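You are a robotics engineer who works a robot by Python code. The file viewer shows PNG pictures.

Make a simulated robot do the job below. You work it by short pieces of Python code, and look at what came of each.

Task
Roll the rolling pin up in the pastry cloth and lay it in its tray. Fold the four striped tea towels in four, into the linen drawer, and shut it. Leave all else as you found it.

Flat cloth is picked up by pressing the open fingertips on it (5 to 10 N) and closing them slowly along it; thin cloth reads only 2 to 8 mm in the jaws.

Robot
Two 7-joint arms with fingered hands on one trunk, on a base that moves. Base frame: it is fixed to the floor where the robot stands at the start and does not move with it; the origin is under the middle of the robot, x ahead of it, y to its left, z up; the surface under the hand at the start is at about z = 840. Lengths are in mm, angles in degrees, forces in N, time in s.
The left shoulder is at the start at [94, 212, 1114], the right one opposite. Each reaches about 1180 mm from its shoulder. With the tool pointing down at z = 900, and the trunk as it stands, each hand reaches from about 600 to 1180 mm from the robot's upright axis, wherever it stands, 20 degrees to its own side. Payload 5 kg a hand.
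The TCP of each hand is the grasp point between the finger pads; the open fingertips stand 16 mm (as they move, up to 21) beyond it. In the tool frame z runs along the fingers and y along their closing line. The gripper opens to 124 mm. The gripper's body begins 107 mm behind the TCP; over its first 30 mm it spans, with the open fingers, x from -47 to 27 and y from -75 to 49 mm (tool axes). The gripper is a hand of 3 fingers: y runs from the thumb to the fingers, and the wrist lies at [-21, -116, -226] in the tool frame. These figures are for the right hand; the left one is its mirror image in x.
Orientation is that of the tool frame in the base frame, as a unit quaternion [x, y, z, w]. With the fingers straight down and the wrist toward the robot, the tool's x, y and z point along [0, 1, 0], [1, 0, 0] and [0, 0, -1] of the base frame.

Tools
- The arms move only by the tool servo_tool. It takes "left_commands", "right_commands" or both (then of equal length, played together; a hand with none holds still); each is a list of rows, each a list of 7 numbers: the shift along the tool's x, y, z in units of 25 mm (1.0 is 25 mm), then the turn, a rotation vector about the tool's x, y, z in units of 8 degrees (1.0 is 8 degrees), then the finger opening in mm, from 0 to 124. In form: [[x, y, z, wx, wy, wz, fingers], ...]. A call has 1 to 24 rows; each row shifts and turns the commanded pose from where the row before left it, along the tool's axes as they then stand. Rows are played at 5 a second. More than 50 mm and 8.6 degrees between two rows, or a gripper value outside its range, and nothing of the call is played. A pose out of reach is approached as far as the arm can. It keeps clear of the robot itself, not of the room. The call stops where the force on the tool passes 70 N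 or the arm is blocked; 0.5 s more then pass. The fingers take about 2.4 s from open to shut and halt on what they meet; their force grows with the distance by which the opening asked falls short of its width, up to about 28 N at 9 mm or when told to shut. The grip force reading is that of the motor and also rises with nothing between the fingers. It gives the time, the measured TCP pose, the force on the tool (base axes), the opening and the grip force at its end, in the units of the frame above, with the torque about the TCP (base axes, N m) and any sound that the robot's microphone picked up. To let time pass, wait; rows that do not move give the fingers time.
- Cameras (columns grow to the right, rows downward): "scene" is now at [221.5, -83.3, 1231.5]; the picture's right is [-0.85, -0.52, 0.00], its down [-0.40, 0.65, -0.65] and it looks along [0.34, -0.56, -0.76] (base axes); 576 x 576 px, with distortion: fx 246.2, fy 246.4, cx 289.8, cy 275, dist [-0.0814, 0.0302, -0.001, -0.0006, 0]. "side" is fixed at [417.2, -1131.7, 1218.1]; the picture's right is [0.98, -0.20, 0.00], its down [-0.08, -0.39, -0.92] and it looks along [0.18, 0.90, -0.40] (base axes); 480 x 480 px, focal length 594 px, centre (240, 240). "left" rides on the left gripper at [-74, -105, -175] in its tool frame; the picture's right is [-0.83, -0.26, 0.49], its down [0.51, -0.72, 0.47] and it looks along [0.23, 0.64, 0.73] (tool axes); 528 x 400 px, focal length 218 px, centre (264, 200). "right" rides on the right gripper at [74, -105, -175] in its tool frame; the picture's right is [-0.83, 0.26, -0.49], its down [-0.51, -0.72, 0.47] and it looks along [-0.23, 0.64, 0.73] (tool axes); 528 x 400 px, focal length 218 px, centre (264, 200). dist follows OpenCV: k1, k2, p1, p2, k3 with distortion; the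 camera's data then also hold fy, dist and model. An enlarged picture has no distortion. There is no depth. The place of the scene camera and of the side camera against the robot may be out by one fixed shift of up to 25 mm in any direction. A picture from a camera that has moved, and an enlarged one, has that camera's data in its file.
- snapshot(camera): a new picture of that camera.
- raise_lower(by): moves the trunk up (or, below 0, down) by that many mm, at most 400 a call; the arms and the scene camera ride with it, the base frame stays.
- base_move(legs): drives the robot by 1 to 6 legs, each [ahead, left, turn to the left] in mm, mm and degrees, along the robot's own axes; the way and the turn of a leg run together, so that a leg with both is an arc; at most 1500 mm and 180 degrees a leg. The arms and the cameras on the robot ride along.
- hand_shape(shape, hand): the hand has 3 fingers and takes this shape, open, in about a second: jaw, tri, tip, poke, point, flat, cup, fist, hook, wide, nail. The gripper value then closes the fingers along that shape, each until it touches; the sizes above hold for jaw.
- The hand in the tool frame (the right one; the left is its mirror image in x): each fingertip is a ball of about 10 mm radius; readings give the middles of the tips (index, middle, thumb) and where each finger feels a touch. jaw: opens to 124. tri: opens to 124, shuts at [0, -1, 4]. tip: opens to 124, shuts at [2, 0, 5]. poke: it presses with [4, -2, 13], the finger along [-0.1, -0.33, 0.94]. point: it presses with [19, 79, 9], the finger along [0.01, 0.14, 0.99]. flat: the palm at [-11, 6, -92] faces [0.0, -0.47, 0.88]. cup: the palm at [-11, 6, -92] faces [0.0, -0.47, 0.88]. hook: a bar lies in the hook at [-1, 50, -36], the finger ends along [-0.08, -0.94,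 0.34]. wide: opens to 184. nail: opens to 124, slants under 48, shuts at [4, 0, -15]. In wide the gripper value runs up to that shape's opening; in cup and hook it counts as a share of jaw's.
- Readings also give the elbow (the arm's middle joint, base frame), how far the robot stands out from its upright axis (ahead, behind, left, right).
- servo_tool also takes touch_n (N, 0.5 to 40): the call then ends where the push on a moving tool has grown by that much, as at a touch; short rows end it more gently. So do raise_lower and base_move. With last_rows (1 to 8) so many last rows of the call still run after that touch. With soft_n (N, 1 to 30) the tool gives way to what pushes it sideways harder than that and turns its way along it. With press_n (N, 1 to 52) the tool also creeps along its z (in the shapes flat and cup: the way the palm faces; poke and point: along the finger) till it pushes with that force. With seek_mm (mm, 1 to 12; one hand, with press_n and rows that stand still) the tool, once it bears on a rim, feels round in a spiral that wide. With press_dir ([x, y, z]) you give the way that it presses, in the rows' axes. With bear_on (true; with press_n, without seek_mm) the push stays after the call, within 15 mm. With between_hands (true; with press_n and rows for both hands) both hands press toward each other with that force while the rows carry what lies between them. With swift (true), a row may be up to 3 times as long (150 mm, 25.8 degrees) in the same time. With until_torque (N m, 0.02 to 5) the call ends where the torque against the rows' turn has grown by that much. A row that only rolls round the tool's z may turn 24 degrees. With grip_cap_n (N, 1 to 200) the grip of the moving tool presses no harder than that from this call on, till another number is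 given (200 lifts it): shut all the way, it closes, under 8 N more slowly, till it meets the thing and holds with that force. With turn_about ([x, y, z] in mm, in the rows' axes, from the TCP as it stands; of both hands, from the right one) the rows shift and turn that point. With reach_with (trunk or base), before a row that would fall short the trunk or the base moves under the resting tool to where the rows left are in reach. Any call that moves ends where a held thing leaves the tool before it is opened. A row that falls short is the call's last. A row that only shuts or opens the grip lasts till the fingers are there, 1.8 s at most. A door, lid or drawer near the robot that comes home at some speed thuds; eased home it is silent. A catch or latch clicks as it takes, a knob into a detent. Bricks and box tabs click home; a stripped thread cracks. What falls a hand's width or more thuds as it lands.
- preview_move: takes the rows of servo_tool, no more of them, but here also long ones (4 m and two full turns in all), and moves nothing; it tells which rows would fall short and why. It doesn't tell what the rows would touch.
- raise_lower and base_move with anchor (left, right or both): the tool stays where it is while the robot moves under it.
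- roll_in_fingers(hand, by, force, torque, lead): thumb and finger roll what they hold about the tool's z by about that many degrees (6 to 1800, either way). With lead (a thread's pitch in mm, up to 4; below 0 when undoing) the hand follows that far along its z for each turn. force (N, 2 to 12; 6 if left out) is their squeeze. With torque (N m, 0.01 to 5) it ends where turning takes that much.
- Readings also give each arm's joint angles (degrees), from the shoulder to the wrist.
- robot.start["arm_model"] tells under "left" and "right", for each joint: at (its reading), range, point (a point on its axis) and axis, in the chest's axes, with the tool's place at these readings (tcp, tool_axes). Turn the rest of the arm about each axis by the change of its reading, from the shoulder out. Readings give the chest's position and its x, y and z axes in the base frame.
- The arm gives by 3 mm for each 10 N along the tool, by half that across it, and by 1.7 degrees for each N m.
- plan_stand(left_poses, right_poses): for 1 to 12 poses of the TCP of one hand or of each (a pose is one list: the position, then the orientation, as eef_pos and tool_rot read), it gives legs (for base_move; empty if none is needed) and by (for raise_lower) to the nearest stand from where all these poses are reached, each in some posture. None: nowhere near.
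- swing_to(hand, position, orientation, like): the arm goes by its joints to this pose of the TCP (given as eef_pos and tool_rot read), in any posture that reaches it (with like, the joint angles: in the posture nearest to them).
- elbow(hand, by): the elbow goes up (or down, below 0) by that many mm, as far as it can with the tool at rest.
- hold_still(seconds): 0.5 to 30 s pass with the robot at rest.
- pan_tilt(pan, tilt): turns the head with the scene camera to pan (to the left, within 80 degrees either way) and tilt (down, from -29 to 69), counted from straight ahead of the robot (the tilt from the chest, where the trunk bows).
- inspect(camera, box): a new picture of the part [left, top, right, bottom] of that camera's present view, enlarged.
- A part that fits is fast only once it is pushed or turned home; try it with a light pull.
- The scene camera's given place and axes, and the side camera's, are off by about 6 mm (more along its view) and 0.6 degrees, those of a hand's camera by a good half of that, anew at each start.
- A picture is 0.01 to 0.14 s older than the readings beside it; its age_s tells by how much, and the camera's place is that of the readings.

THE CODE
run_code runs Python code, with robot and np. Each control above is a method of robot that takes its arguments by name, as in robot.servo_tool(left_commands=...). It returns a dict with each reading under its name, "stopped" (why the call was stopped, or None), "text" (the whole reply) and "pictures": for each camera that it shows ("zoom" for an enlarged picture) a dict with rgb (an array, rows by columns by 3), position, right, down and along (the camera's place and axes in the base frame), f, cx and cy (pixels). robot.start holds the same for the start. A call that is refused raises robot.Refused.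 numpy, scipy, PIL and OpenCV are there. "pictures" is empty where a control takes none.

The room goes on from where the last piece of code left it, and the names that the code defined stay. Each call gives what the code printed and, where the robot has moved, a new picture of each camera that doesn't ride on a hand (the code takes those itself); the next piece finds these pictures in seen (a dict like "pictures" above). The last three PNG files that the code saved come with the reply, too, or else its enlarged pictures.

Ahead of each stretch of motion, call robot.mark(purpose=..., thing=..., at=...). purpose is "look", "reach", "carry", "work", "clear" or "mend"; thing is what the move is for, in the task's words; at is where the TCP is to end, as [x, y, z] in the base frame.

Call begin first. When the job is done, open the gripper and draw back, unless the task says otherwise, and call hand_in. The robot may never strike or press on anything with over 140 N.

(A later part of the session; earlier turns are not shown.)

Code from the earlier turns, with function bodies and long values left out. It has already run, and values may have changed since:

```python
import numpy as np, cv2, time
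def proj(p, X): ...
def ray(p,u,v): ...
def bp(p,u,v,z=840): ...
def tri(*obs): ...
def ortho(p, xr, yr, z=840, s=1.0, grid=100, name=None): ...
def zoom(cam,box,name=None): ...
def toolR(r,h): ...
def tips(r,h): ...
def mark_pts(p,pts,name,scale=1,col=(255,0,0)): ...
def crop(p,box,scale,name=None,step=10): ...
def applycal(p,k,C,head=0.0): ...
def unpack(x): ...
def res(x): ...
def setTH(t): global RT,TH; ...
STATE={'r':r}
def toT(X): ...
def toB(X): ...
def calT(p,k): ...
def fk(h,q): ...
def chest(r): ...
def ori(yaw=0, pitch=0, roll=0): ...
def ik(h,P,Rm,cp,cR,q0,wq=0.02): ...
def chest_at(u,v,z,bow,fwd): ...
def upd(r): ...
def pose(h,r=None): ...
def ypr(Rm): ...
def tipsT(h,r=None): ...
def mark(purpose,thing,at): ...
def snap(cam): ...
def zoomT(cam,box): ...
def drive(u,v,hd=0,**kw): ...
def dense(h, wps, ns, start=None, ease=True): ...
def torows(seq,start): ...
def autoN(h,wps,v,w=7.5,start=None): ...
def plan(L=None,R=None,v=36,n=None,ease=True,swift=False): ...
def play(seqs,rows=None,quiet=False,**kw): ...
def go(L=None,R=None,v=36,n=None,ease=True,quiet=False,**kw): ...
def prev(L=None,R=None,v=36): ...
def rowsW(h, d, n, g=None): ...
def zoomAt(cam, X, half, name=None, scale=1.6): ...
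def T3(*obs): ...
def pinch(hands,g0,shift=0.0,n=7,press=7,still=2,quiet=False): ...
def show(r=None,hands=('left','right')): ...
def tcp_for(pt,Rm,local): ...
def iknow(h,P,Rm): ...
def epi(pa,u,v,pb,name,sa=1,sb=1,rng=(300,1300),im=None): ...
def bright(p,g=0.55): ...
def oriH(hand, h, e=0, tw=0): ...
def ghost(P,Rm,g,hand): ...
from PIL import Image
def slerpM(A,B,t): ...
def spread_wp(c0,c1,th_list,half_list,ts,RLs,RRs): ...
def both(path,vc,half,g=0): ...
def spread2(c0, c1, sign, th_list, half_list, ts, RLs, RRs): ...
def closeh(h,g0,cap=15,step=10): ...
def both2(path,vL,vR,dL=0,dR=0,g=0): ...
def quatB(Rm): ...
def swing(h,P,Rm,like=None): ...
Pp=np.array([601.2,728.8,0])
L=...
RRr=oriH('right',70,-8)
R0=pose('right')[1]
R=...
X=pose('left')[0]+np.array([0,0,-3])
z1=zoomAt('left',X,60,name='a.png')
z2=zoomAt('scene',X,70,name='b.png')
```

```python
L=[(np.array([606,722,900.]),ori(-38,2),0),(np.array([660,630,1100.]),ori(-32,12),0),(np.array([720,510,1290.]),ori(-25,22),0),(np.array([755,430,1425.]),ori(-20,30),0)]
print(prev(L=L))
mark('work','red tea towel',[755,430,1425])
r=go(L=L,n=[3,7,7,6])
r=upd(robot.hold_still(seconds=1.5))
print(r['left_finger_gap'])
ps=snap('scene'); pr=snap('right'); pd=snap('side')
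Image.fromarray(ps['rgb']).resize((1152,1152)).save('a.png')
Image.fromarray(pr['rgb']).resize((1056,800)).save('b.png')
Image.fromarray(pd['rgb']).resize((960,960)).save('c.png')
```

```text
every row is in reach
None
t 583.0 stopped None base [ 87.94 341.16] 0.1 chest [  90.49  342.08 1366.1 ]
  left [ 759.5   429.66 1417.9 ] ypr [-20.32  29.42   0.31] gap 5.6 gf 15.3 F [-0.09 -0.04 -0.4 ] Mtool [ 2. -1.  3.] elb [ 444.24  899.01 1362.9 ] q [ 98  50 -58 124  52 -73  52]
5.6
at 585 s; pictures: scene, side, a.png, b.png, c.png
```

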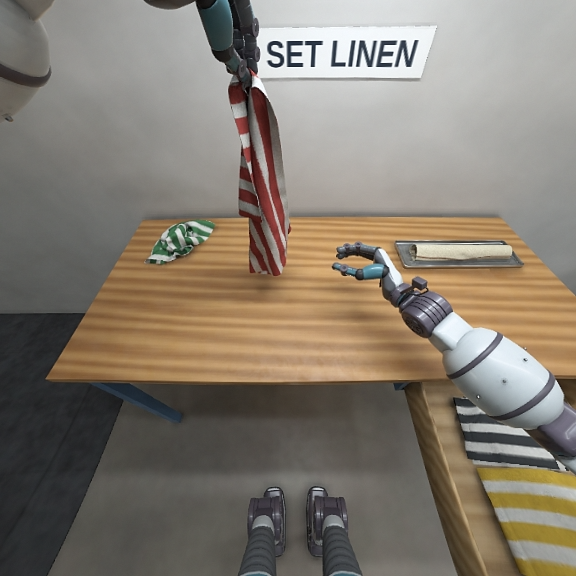

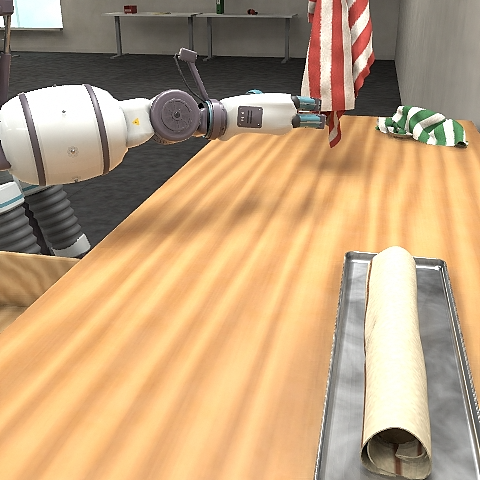

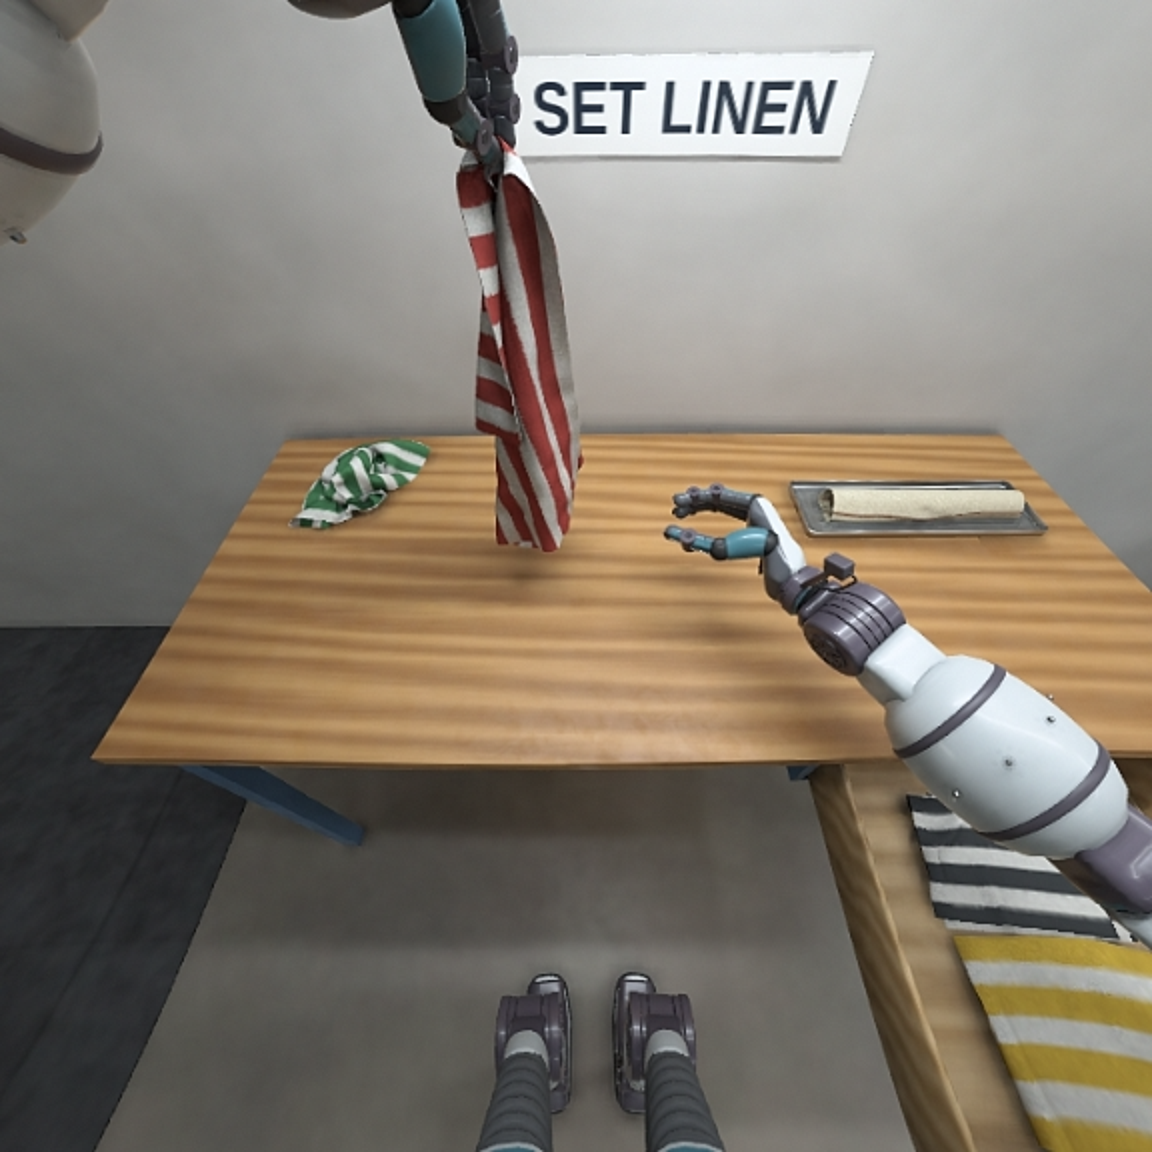

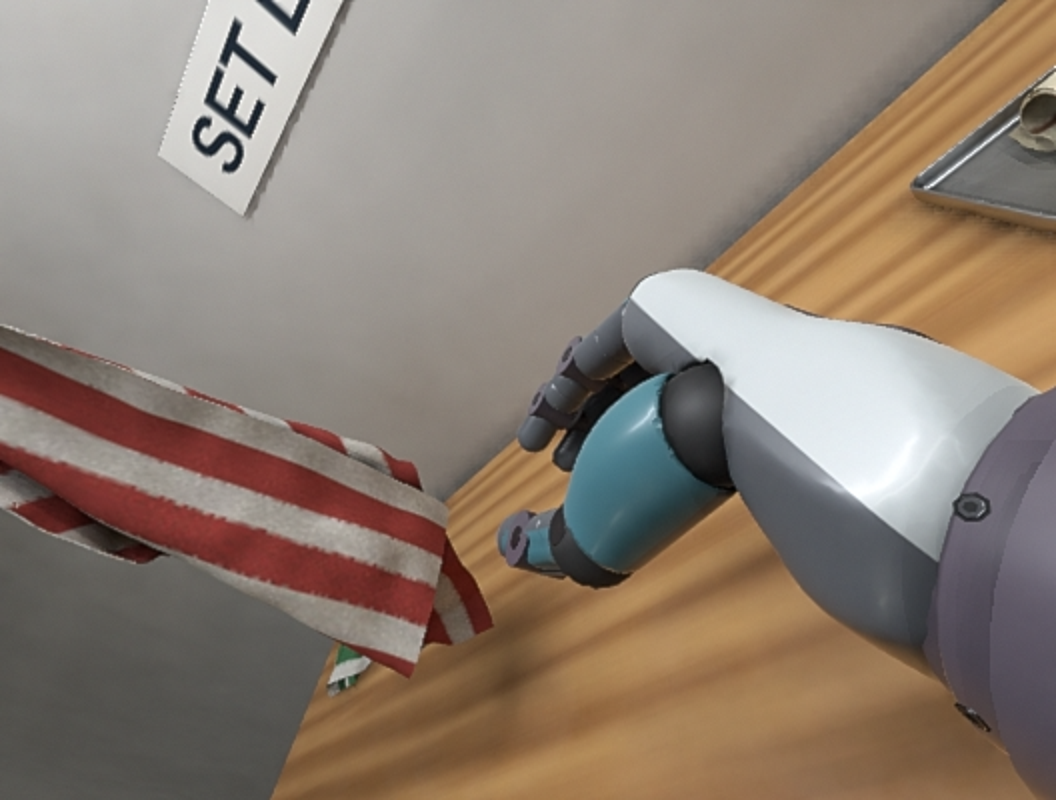

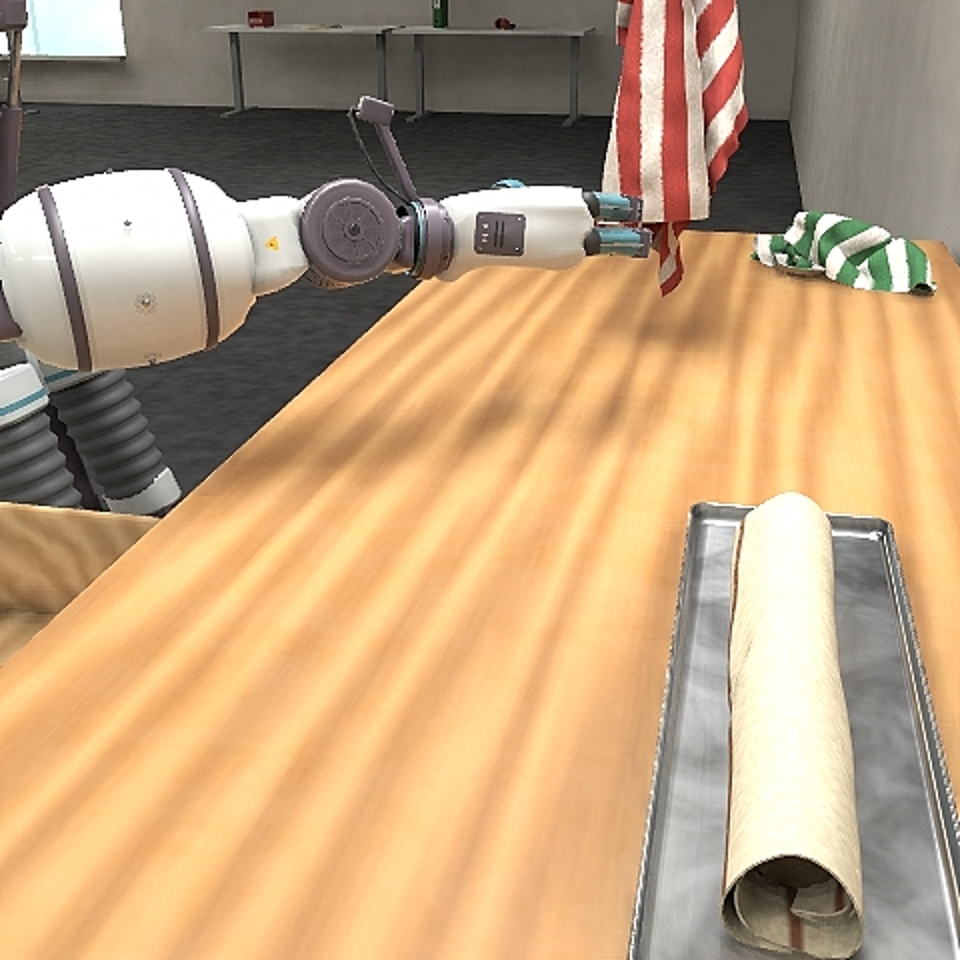

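```python
L=[(np.array([757,432,1420.]),ori(-57,30),0),(np.array([755,435,1420.]),ori(-95,30),0)]
R=[(np.array([730,255,1010.]),oriH('right',88,-12),36),(np.array([742,290,1012.]),oriH('right',102,-9),36)]
print(prev(L=L,R=R))
mark('reach','red tea towel, second corner',[742,290,1012])
r=go(L=L,R=R,n=[6,6])
r=upd(robot.hold_still(seconds=2.0))
X=np.array([720,390,1005.])
z1=zoomAt('scene',X,90,name='a.png')
z2=zoomAt('right',X,70,name='b.png')
```

```text
every row is in reach
None
t 590.7 stopped None base [ 87.98 341.07] 0.1 chest [  91.46  341.86 1365.9 ]
  left [ 756.63  435.39 1420.  ] ypr [-95.15  30.35   0.35] gap 5.6 gf 14.6 F [0.98 0.   0.  ] Mtool [-1.  1.  4.] elb [ 488.38  844.88 1306.8 ] q [ 89  40 -45  87 128 -79 -44]
  right [ 740.66  291.78 1012.3 ] ypr [11.8   0.15 81.02] gap 34.6 gf 0.1 F [-0.48  0.33  0.3 ] Mtool [ 1.  2. -3.] elb [ 388.68 -231.31 1219.5 ] q [ 75  54 -96  98  28  23 122]
at 594 s; pictures: scene, side, a.png, b.png
```

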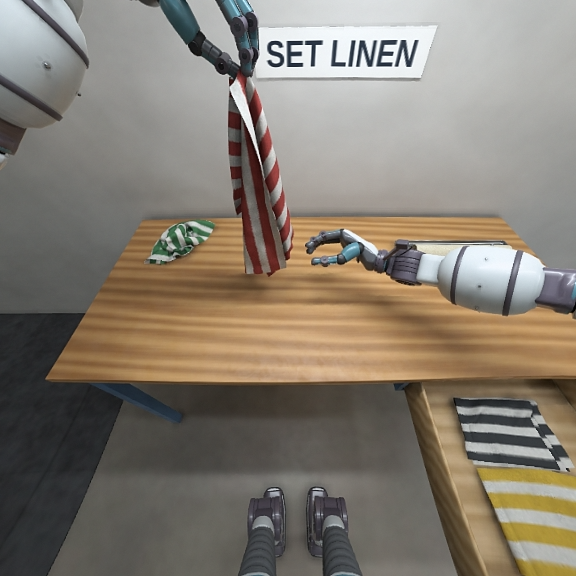

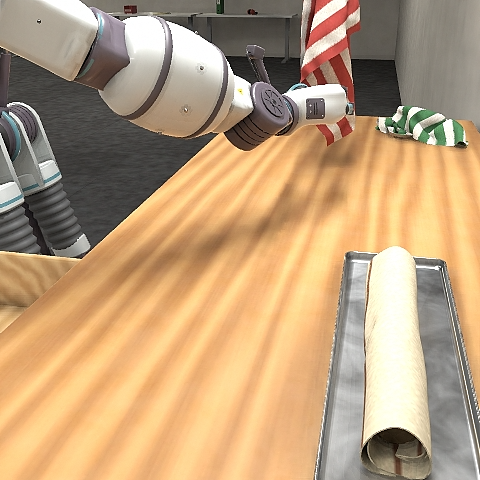

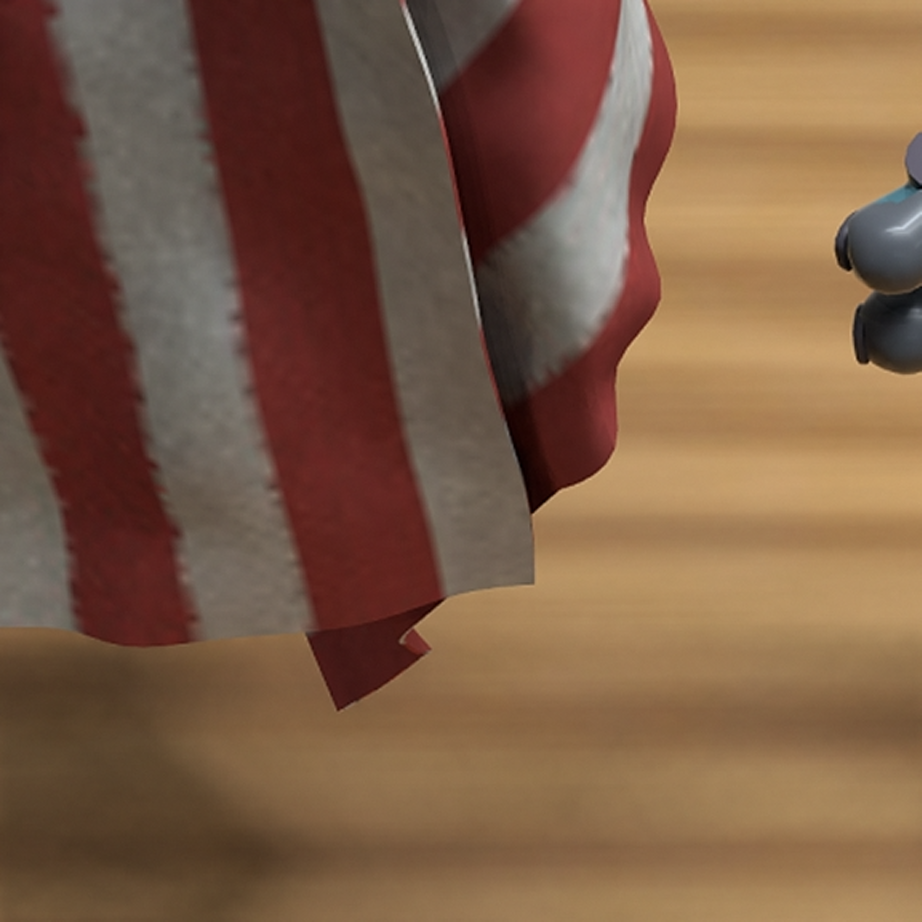

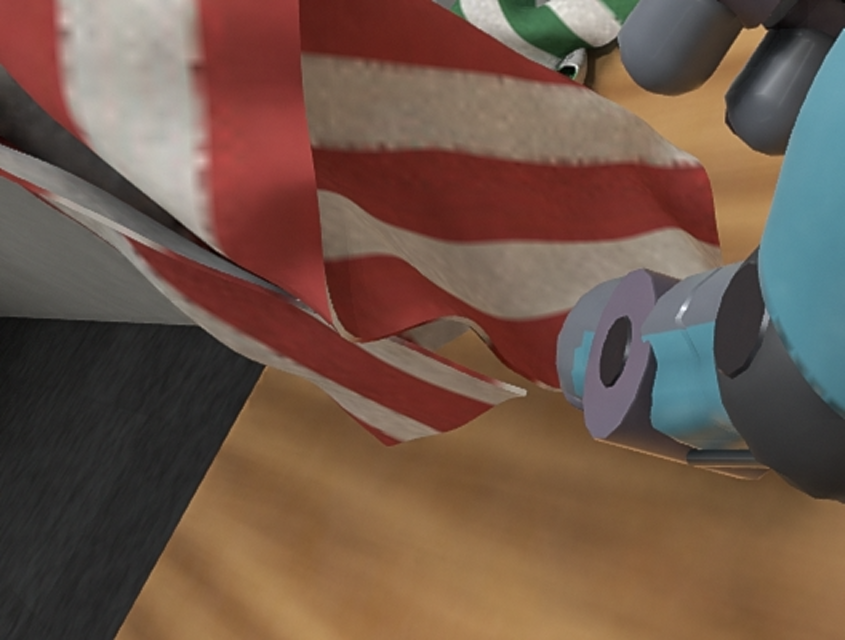

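```python
for a,b in [((535,584),(526,393)),((443,597),(492,406)),((315,631),(443,432)),((197,641),(402,442))]:
    print(T3((z1,1.6,*a),(z2,1.6,*b)))
im=None
from PIL import ImageDraw
def epis(pa,pts,pb,name,sa=1.6,sb=1.6,rng=(550,950)):
    im=Image.fromarray(pb['rgb']).resize((int(pb['rgb'].shape[1]*sb),int(pb['rgb'].shape[0]*sb))); d=ImageDraw.Draw(im)
    c=np.array(pa['position'],float)
    for i,(u,v) in enumerate(pts):
        a=bp(pa,u/sa,v/sa,c[2]-300); e=(a-c)/np.linalg.norm(a-c)
        q=[np.array(proj(pb,c+t*e),float).ravel()[:2]*sb for t in np.linspace(*rng,40)]
        d.line([tuple(x) for x in q],fill=(0,255,255),width=1)
        for x in q[5::8]: d.text(tuple(x),str(i),fill=(0,255,0))
    im.save(name)
epis(z1,[(615,450),(660,290),(677,110),(545,500),(520,470),(480,330)],z2,'b.png')
```

```text
(array([714.4 , 377.11, 980.52]), array([1.5, 1.5]))
(array([712.06, 395.38, 978.46]), array([0.8, 0.8]))
(array([705.6 , 420.79, 975.54]), array([0.6, 0.6]))
(array([702.42, 443.93, 975.05]), array([0.3, 0.3]))
at 594 s; pictures: b.png
```

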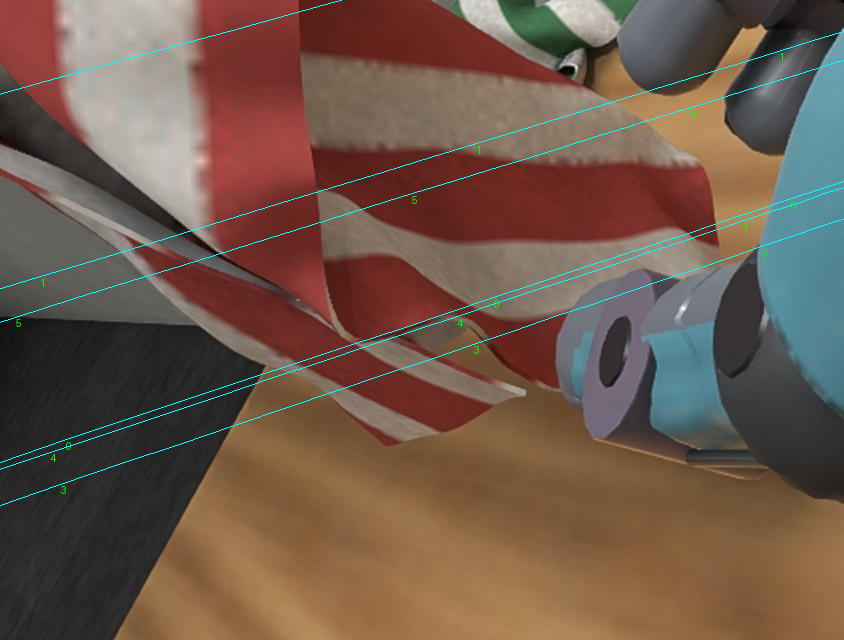

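```python
print('red edge',T3((z1,1.6,615,450),(z2,1.6,349,338)),T3((z1,1.6,660,290),(z2,1.6,317,192)),T3((z1,1.6,677,110),(z2,1.6,300,8)))
print('red edge far',T3((z1,1.6,545,500),(z2,1.6,470,322)))
print('white long edge',T3((z1,1.6,520,470),(z2,1.6,372,332)),T3((z1,1.6,480,330),(z2,1.6,220,256)))
```

```text
red edge (array([ 704.19,  360.29, 1028.39]), array([0.7, 0.7])) (array([ 722.78,  351.56, 1050.78]), array([0., 0.])) (array([ 749.12,  348.09, 1072.01]), array([0.3, 0.3]))
red edge far (array([ 720.1 ,  374.67, 1000.12]), array([2.3, 2.3]))
white long edge (array([ 709.88,  378.61, 1017.96]), array([1.3, 1.3])) (array([ 709.95,  384.56, 1053.  ]), array([0.2, 0.2]))
at 594 s; pictures: none, as the robot has not moved
```

```python
Rh=oriH('right',100,-6)
R=[(np.array([672,322,1016.]),Rh,36),(np.array([662,351,1018.]),Rh,36),(np.array([714,353,1018.]),Rh,36)]
print(prev(R=R))
mark('reach','red tea towel, second corner',[713,392,998])
r=go(R=R,n=[3,2,5])
X=np.array([720,375,1010.])
z1=zoomAt('scene',X,80,name='a.png')
z2=zoomAt('right',X,60,name='b.png')
print(tipsT('right'))
```

```text
every row is in reach
None
t 598.4 stopped None base [ 87.94 341.16] 0.1 chest [  89.82  341.12 1365.3 ]
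  right [ 713.96  351.48 1017.9 ] ypr [10.6  -0.02 83.82] gap 35.1 gf 0.1 F [-0.45  0.02 -1.  ] Mtool [-2.  1.  2.] elb [ 383.85 -217.26 1176.5 ] q [ 67  51 -88 103  34  15 113]
[[ 739.2   361.25 1025.6 ]
 [ 741.08  359.3  1002.81]
 [ 685.47  349.91 1017.61]]
at 599 s; pictures: scene, side, a.png, b.png
```

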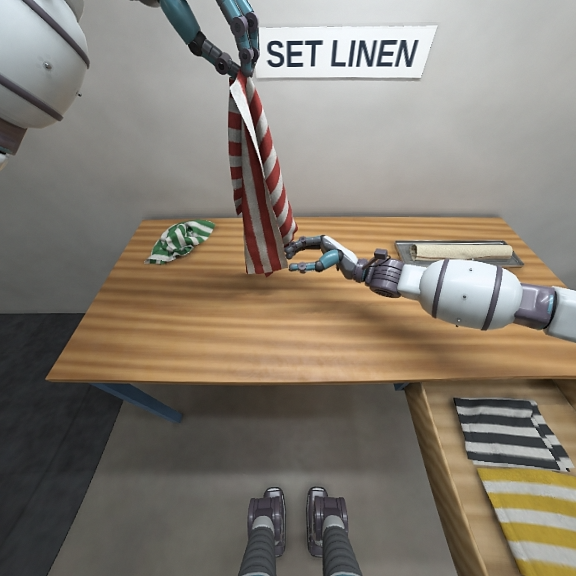

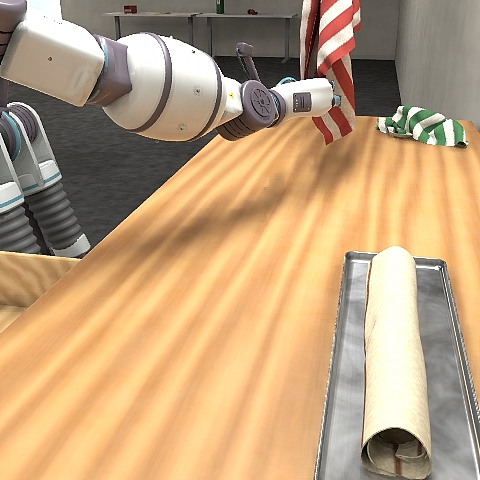

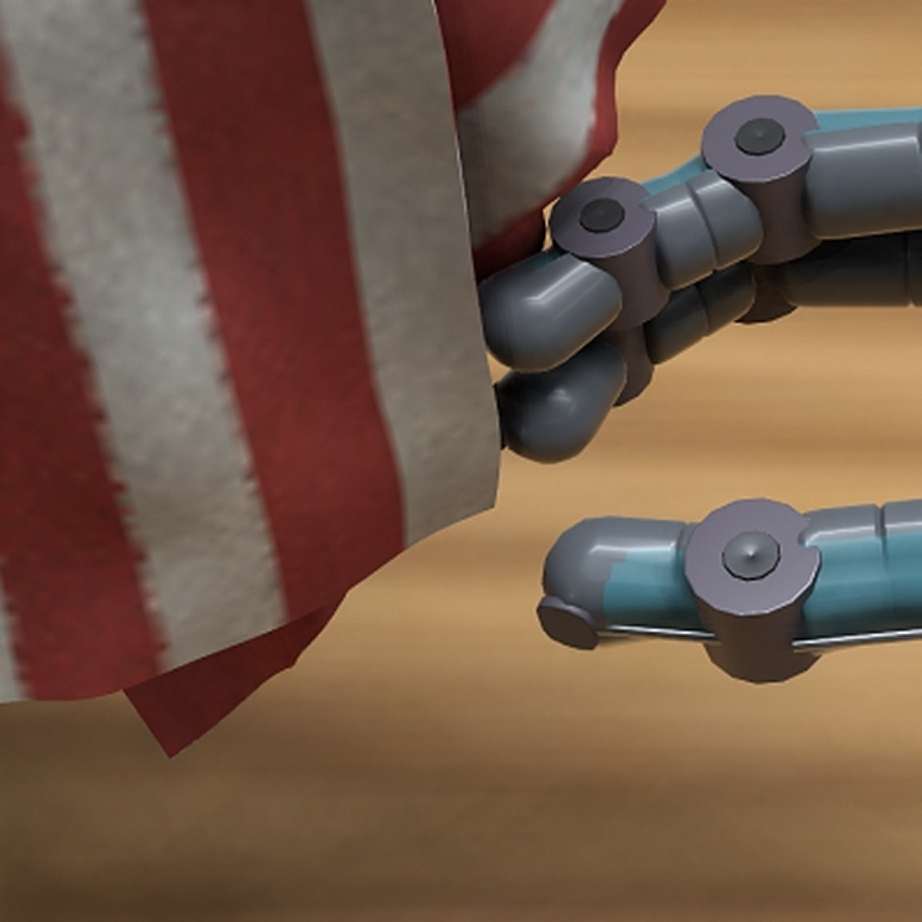

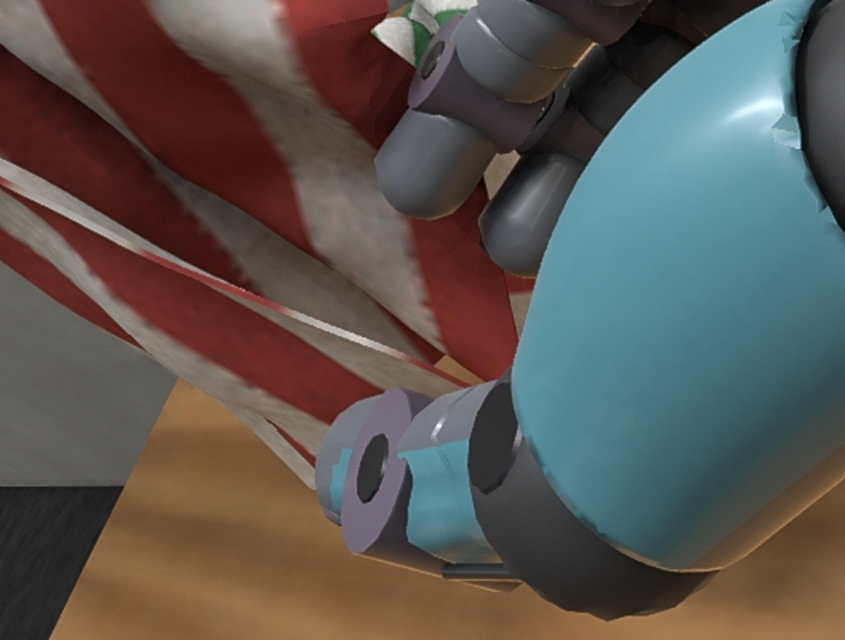

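```python
def bestT(pa,a,pb,b0,b1,sa=1.6,sb=1.6):
    best=None
    for t in np.linspace(-0.2,1.6,181):
        b=np.array(b0)+(np.array(b1)-np.array(b0))*t
        X,e=T3((pa,sa,*a),(pb,sb,*b))
        if best is None or e.max()<best[1]: best=(X,e.max(),b)
    return best
for a in [(495,508),(497,450),(478,300),(455,120)]:
    print(a,bestT(z1,a,z2,(0,162),(470,385)))
print(bestT(z1,(405,548),z2,(130,262),(440,390)))
```

```text
(495, 508) (array([ 712.24,  370.47, 1007.73]), np.float64(0.1), array([432.4 , 367.16]))
(497, 450) (array([ 710.14,  369.7 , 1024.6 ]), np.float64(0.1), array([357.2 , 331.48]))
(478, 300) (array([ 706.58,  371.82, 1063.6 ]), np.float64(0.0), array([159.8 , 237.82]))
(455, 120) (array([ 702.72,  374.11, 1105.69]), np.float64(0.1), array([-79.9 , 124.09]))
(array([715.09, 386.91, 994.8 ]), np.float64(0.1), array([443.1 , 391.28]))
at 599 s; pictures: none, as the robot has not moved
```

```python
r=upd(robot.hold_still(seconds=1.5))
X=np.array([720,375,1000.])
z1=zoomAt('scene',X,80,name='a.png')
z2=zoomAt('right',X,60,name='b.png')
```

```text
at 602 s; pictures: scene, side, a.png, b.png
```

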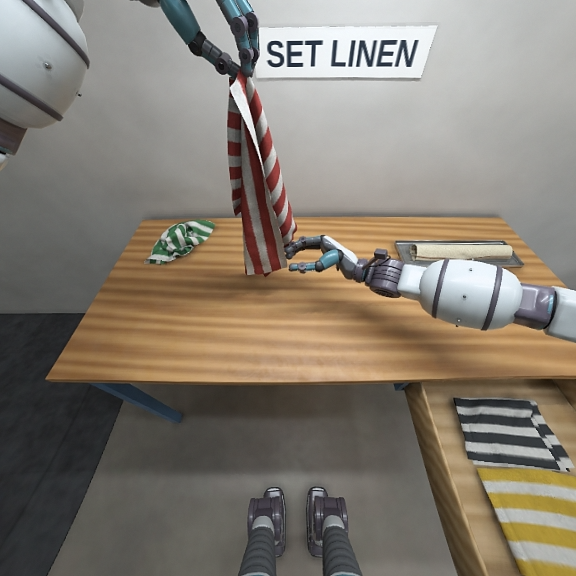

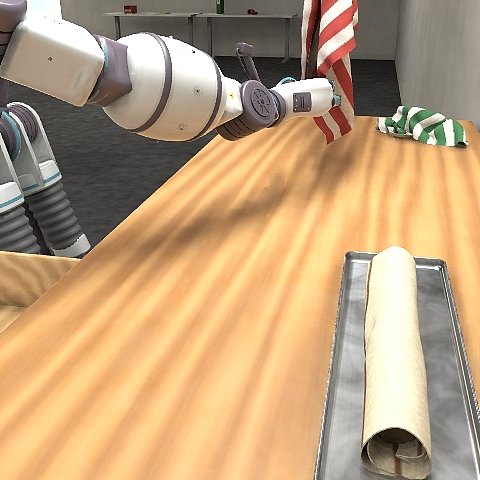

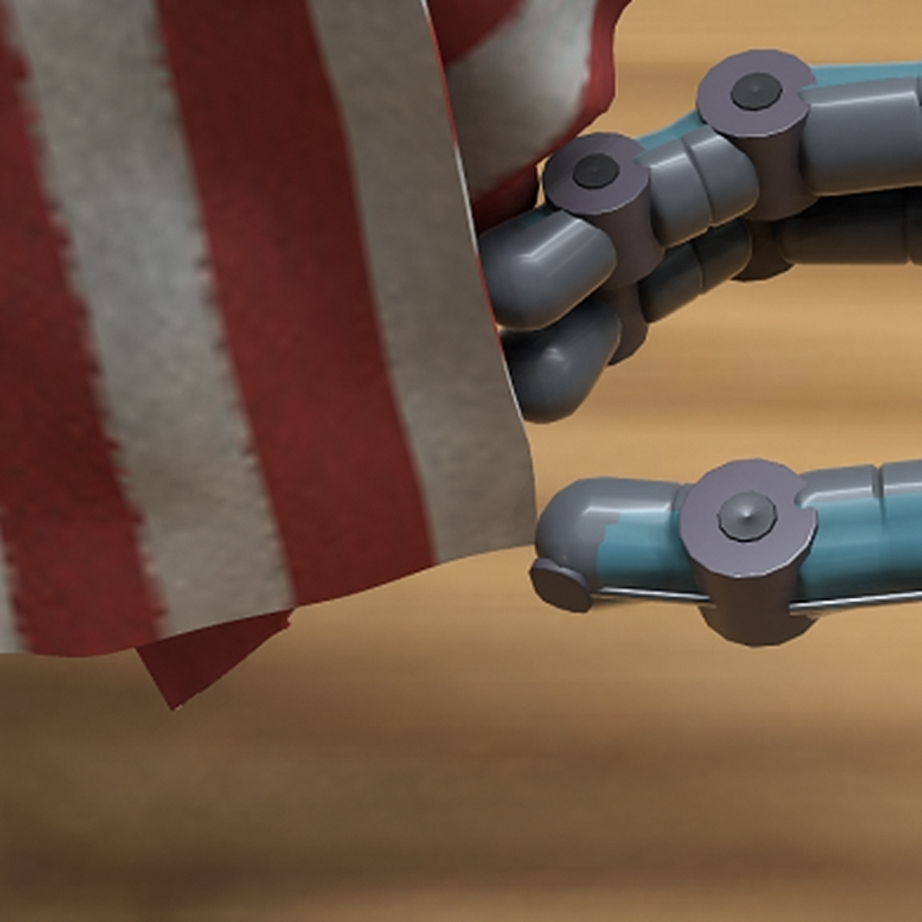

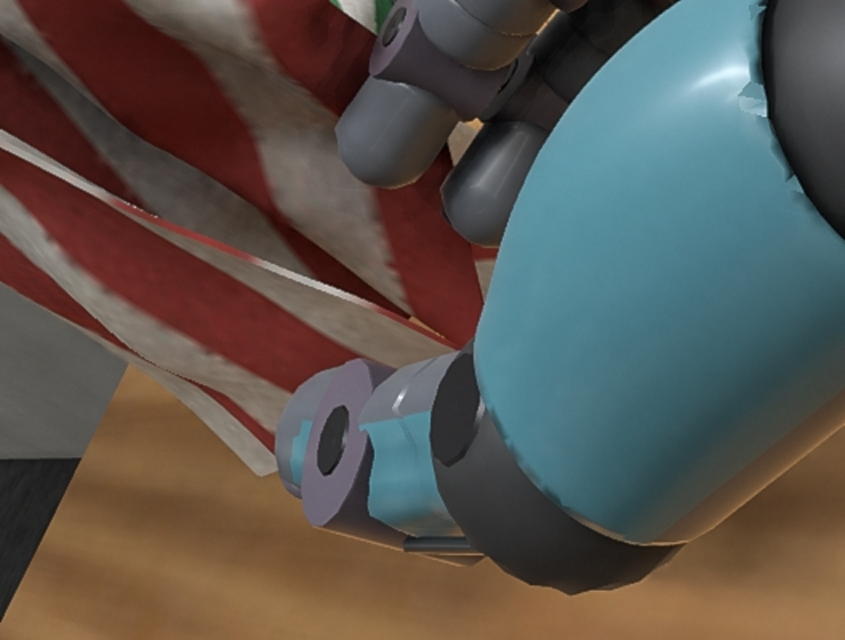

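```python
for a in [(535,545),(528,440),(490,310),(455,130)]:
    print(a,bestT(z1,a,z2,(0,132),(450,342)))
print(bestT(z1,(437,566),z2,(190,253),(390,368)))
```

```text
(535, 545) (array([716.11, 362.87, 984.38]), np.float64(0.1), array([522. , 375.6]))
(528, 440) (array([ 712.91,  363.56, 1014.48]), np.float64(0.0), array([387. , 312.6]))
(490, 310) (array([ 710.66,  369.23, 1048.03]), np.float64(0.1), array([211.5, 230.7]))
(455, 130) (array([ 707.22,  373.62, 1090.28]), np.float64(0.1), array([-22.5, 121.5]))
(array([710.72, 380.14, 984.92]), np.float64(0.1), array([456.  , 405.95]))
at 602 s; pictures: none, as the robot has not moved
```

```python
Rh=oriH('right',102,-7)
mark('reach','red tea towel, second corner',[710,379,1001])
r=go(R=[(np.array([713,376,1014.]),Rh,36),(np.array([710,380,1001.]),Rh,36)],n=[3,3])
r=upd(robot.hold_still(seconds=0.5))
X=np.array([712,380,1000.])
z1=zoomAt('scene',X,70,name='a.png')
z2=zoomAt('right',X,55,name='b.png')
```

```text
t 603.8 stopped None base [ 87.94 341.16] 0.1 chest [  90.13  341.15 1365.3 ]
  right [ 711.35  379.98 1001.3 ] ypr [11.33 -0.25 82.93] gap 35.1 gf 0.0 F [ 0.87 -0.49  0.4 ] Mtool [-1. -1. -1.] elb [ 396.92 -198.41 1160.8 ] q [ 66  48 -87 102  34  14 112]
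at 605 s; pictures: scene, side, a.png, b.png
```

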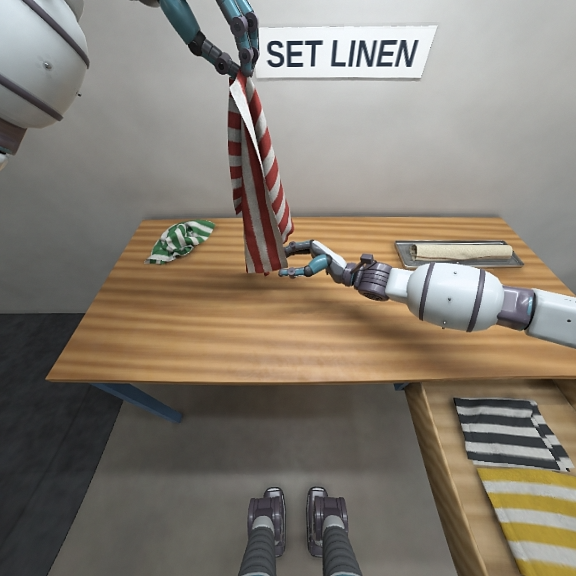

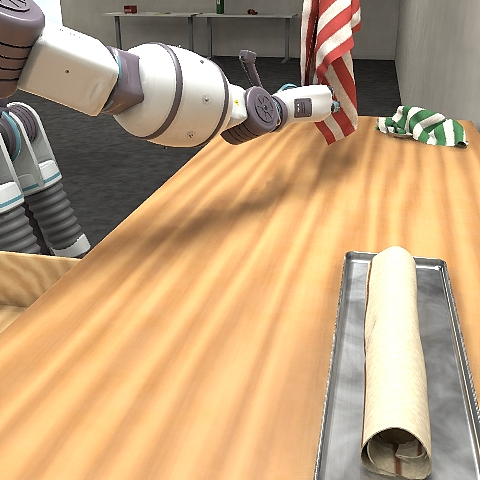

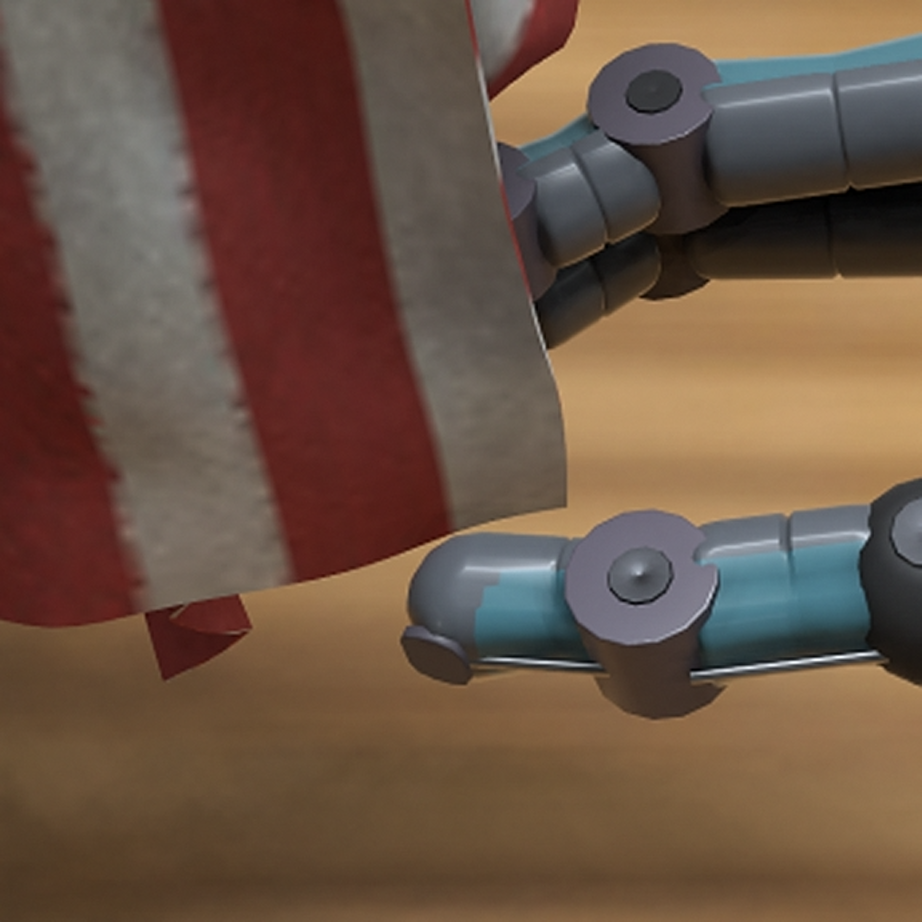

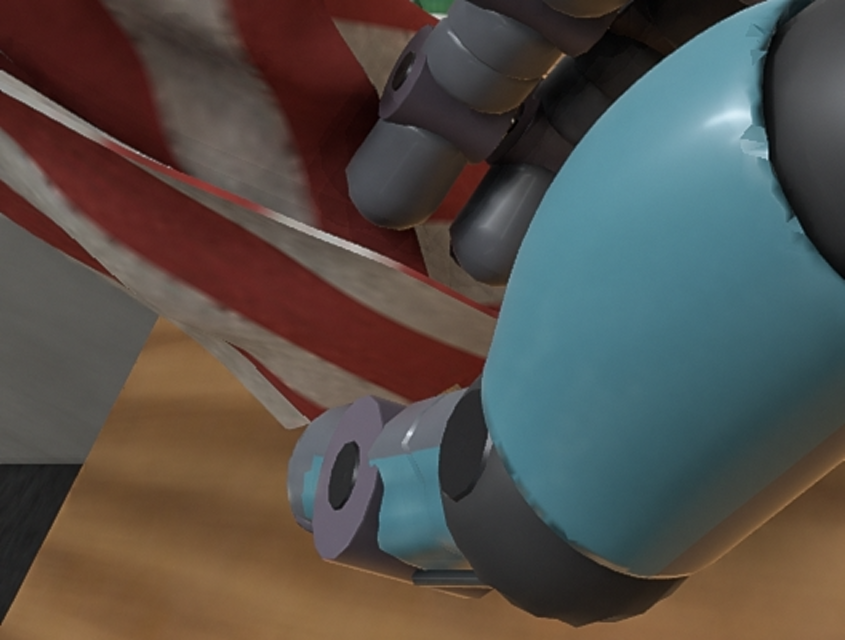

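```python
show()
```

```text
t 604.4 stopped None base [ 87.94 341.16] 0.1 chest [  90.13  341.15 1365.3 ]
  left [ 755.11  435.59 1419.5 ] ypr [-94.85  30.33  -0.22] gap 5.6 gf 15.0 F [ 0.05  1.12 -0.4 ] Mtool [ 0.  1. -0.] elb [ 485.83  843.97 1306.4 ] q [ 89  40 -45  87 128 -79 -44]
  right [ 711.21  380.03 1001.3 ] ypr [11.33 -0.25 82.93] gap 35.1 gf 0.1 F [0.9  0.18 0.9 ] Mtool [-3. -3.  2.] elb [ 396.92 -198.41 1160.8 ] q [ 66  48 -87 102  34  14 112]
    left_mean force [0.2, 0.24, -0.79]
    right_mean force [0.03, -0.14, -0.17]
at 605 s; pictures: none, as the robot has not moved
```

```python
p=snap('right'); mark_pts(p,[],'a.png',scale=1.8)
z=zoomAt('scene',(730,400,1200),300,'b.png')
z=zoomAt('side',(730,400,1150),330,'c.png')
```

```text
at 605 s; pictures: a.png, b.png, c.png
```

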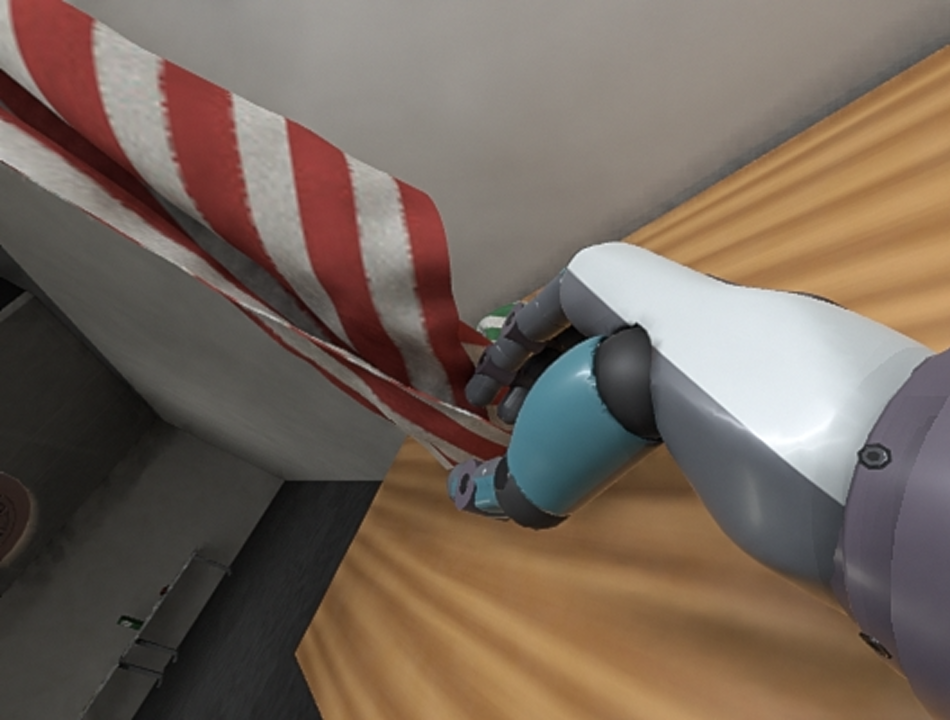

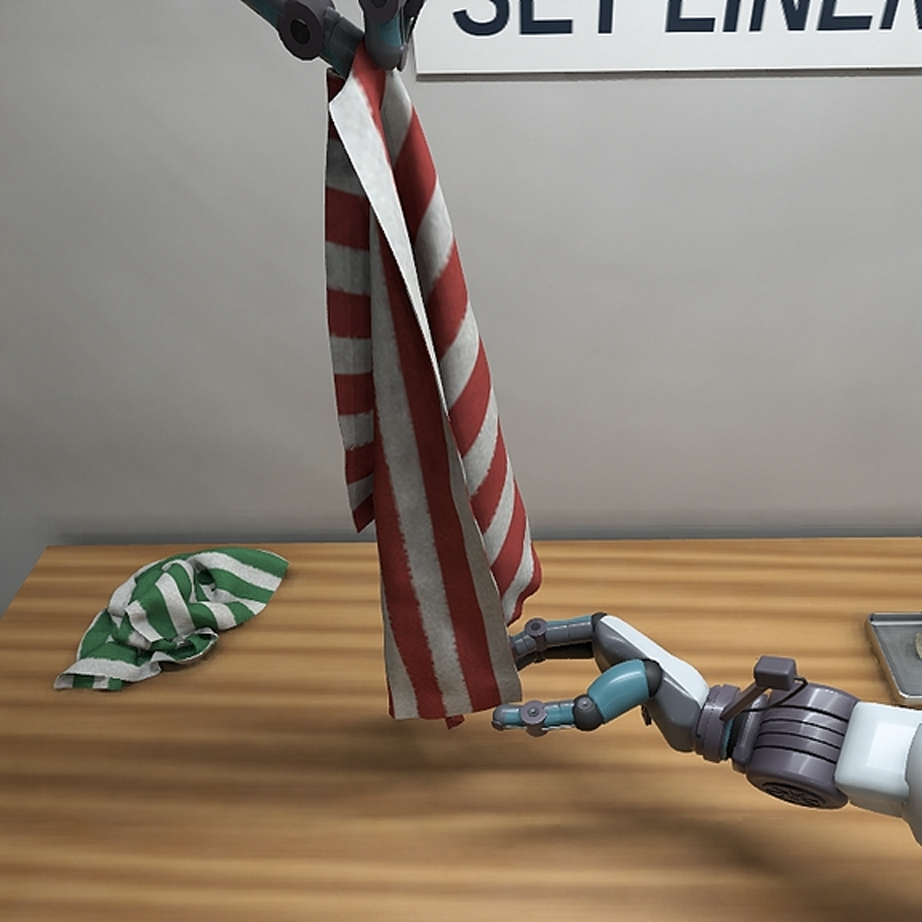

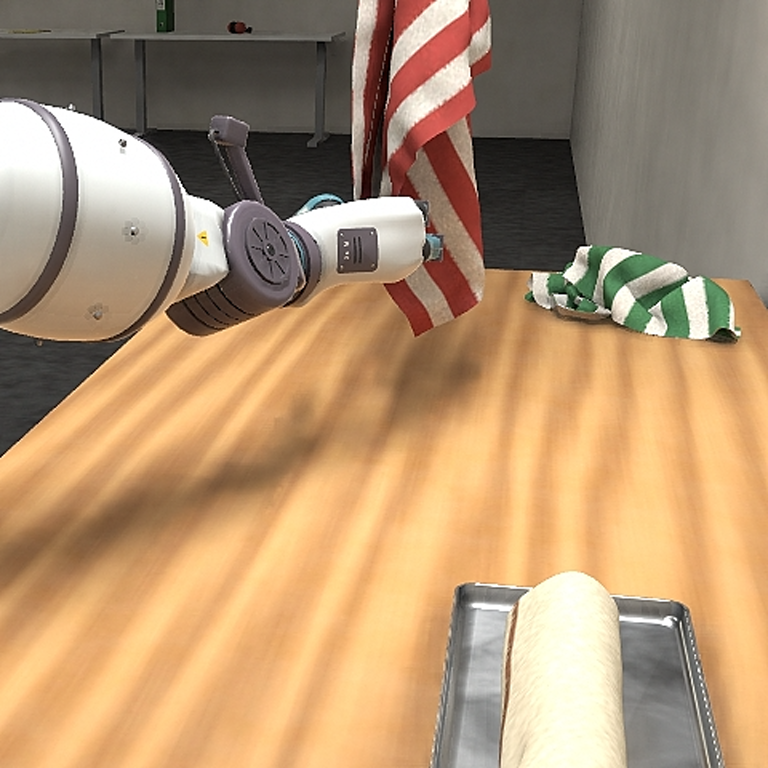

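```python
mark('reach','second corner of the red striped tea towel',(711.4,380,1001.3))
closeh('right',36)
p=snap('right'); mark_pts(p,[],'a.png',scale=1.8)
z=zoomAt('scene',(715,380,1001),90,'b.png')
RL0=pose('left')[1]; RR0=pose('right')[1]
PL=pose('left')[0]; PR=pose('right')[0]
print(np.linalg.norm(PL-PR))
```

```text
t 608.0 stopped None base [ 87.94 341.16] 0.1 chest [  90.09  341.25 1365.3 ]
  right [ 711.26  379.94 1001.4 ] ypr [11.33 -0.25 82.93] gap 8.8 gf 15.1 F [-0.11  0.5   0.6 ] Mtool [ 2. -1. -0.] elb [ 396.92 -198.41 1160.8 ] q [ 66  48 -87 102  34  14 112]
    left_mean force [-0.03, 0.02, -0.55]
    right_mean force [0.03, -0.24, -0.06]
[[7.4, 11.1, 2.8], [-15.9, 8.7, 2.2], [0.3, -6.1, 0.5]]
424.0611984136252
at 609 s; pictures: scene, side, a.png, b.png
```

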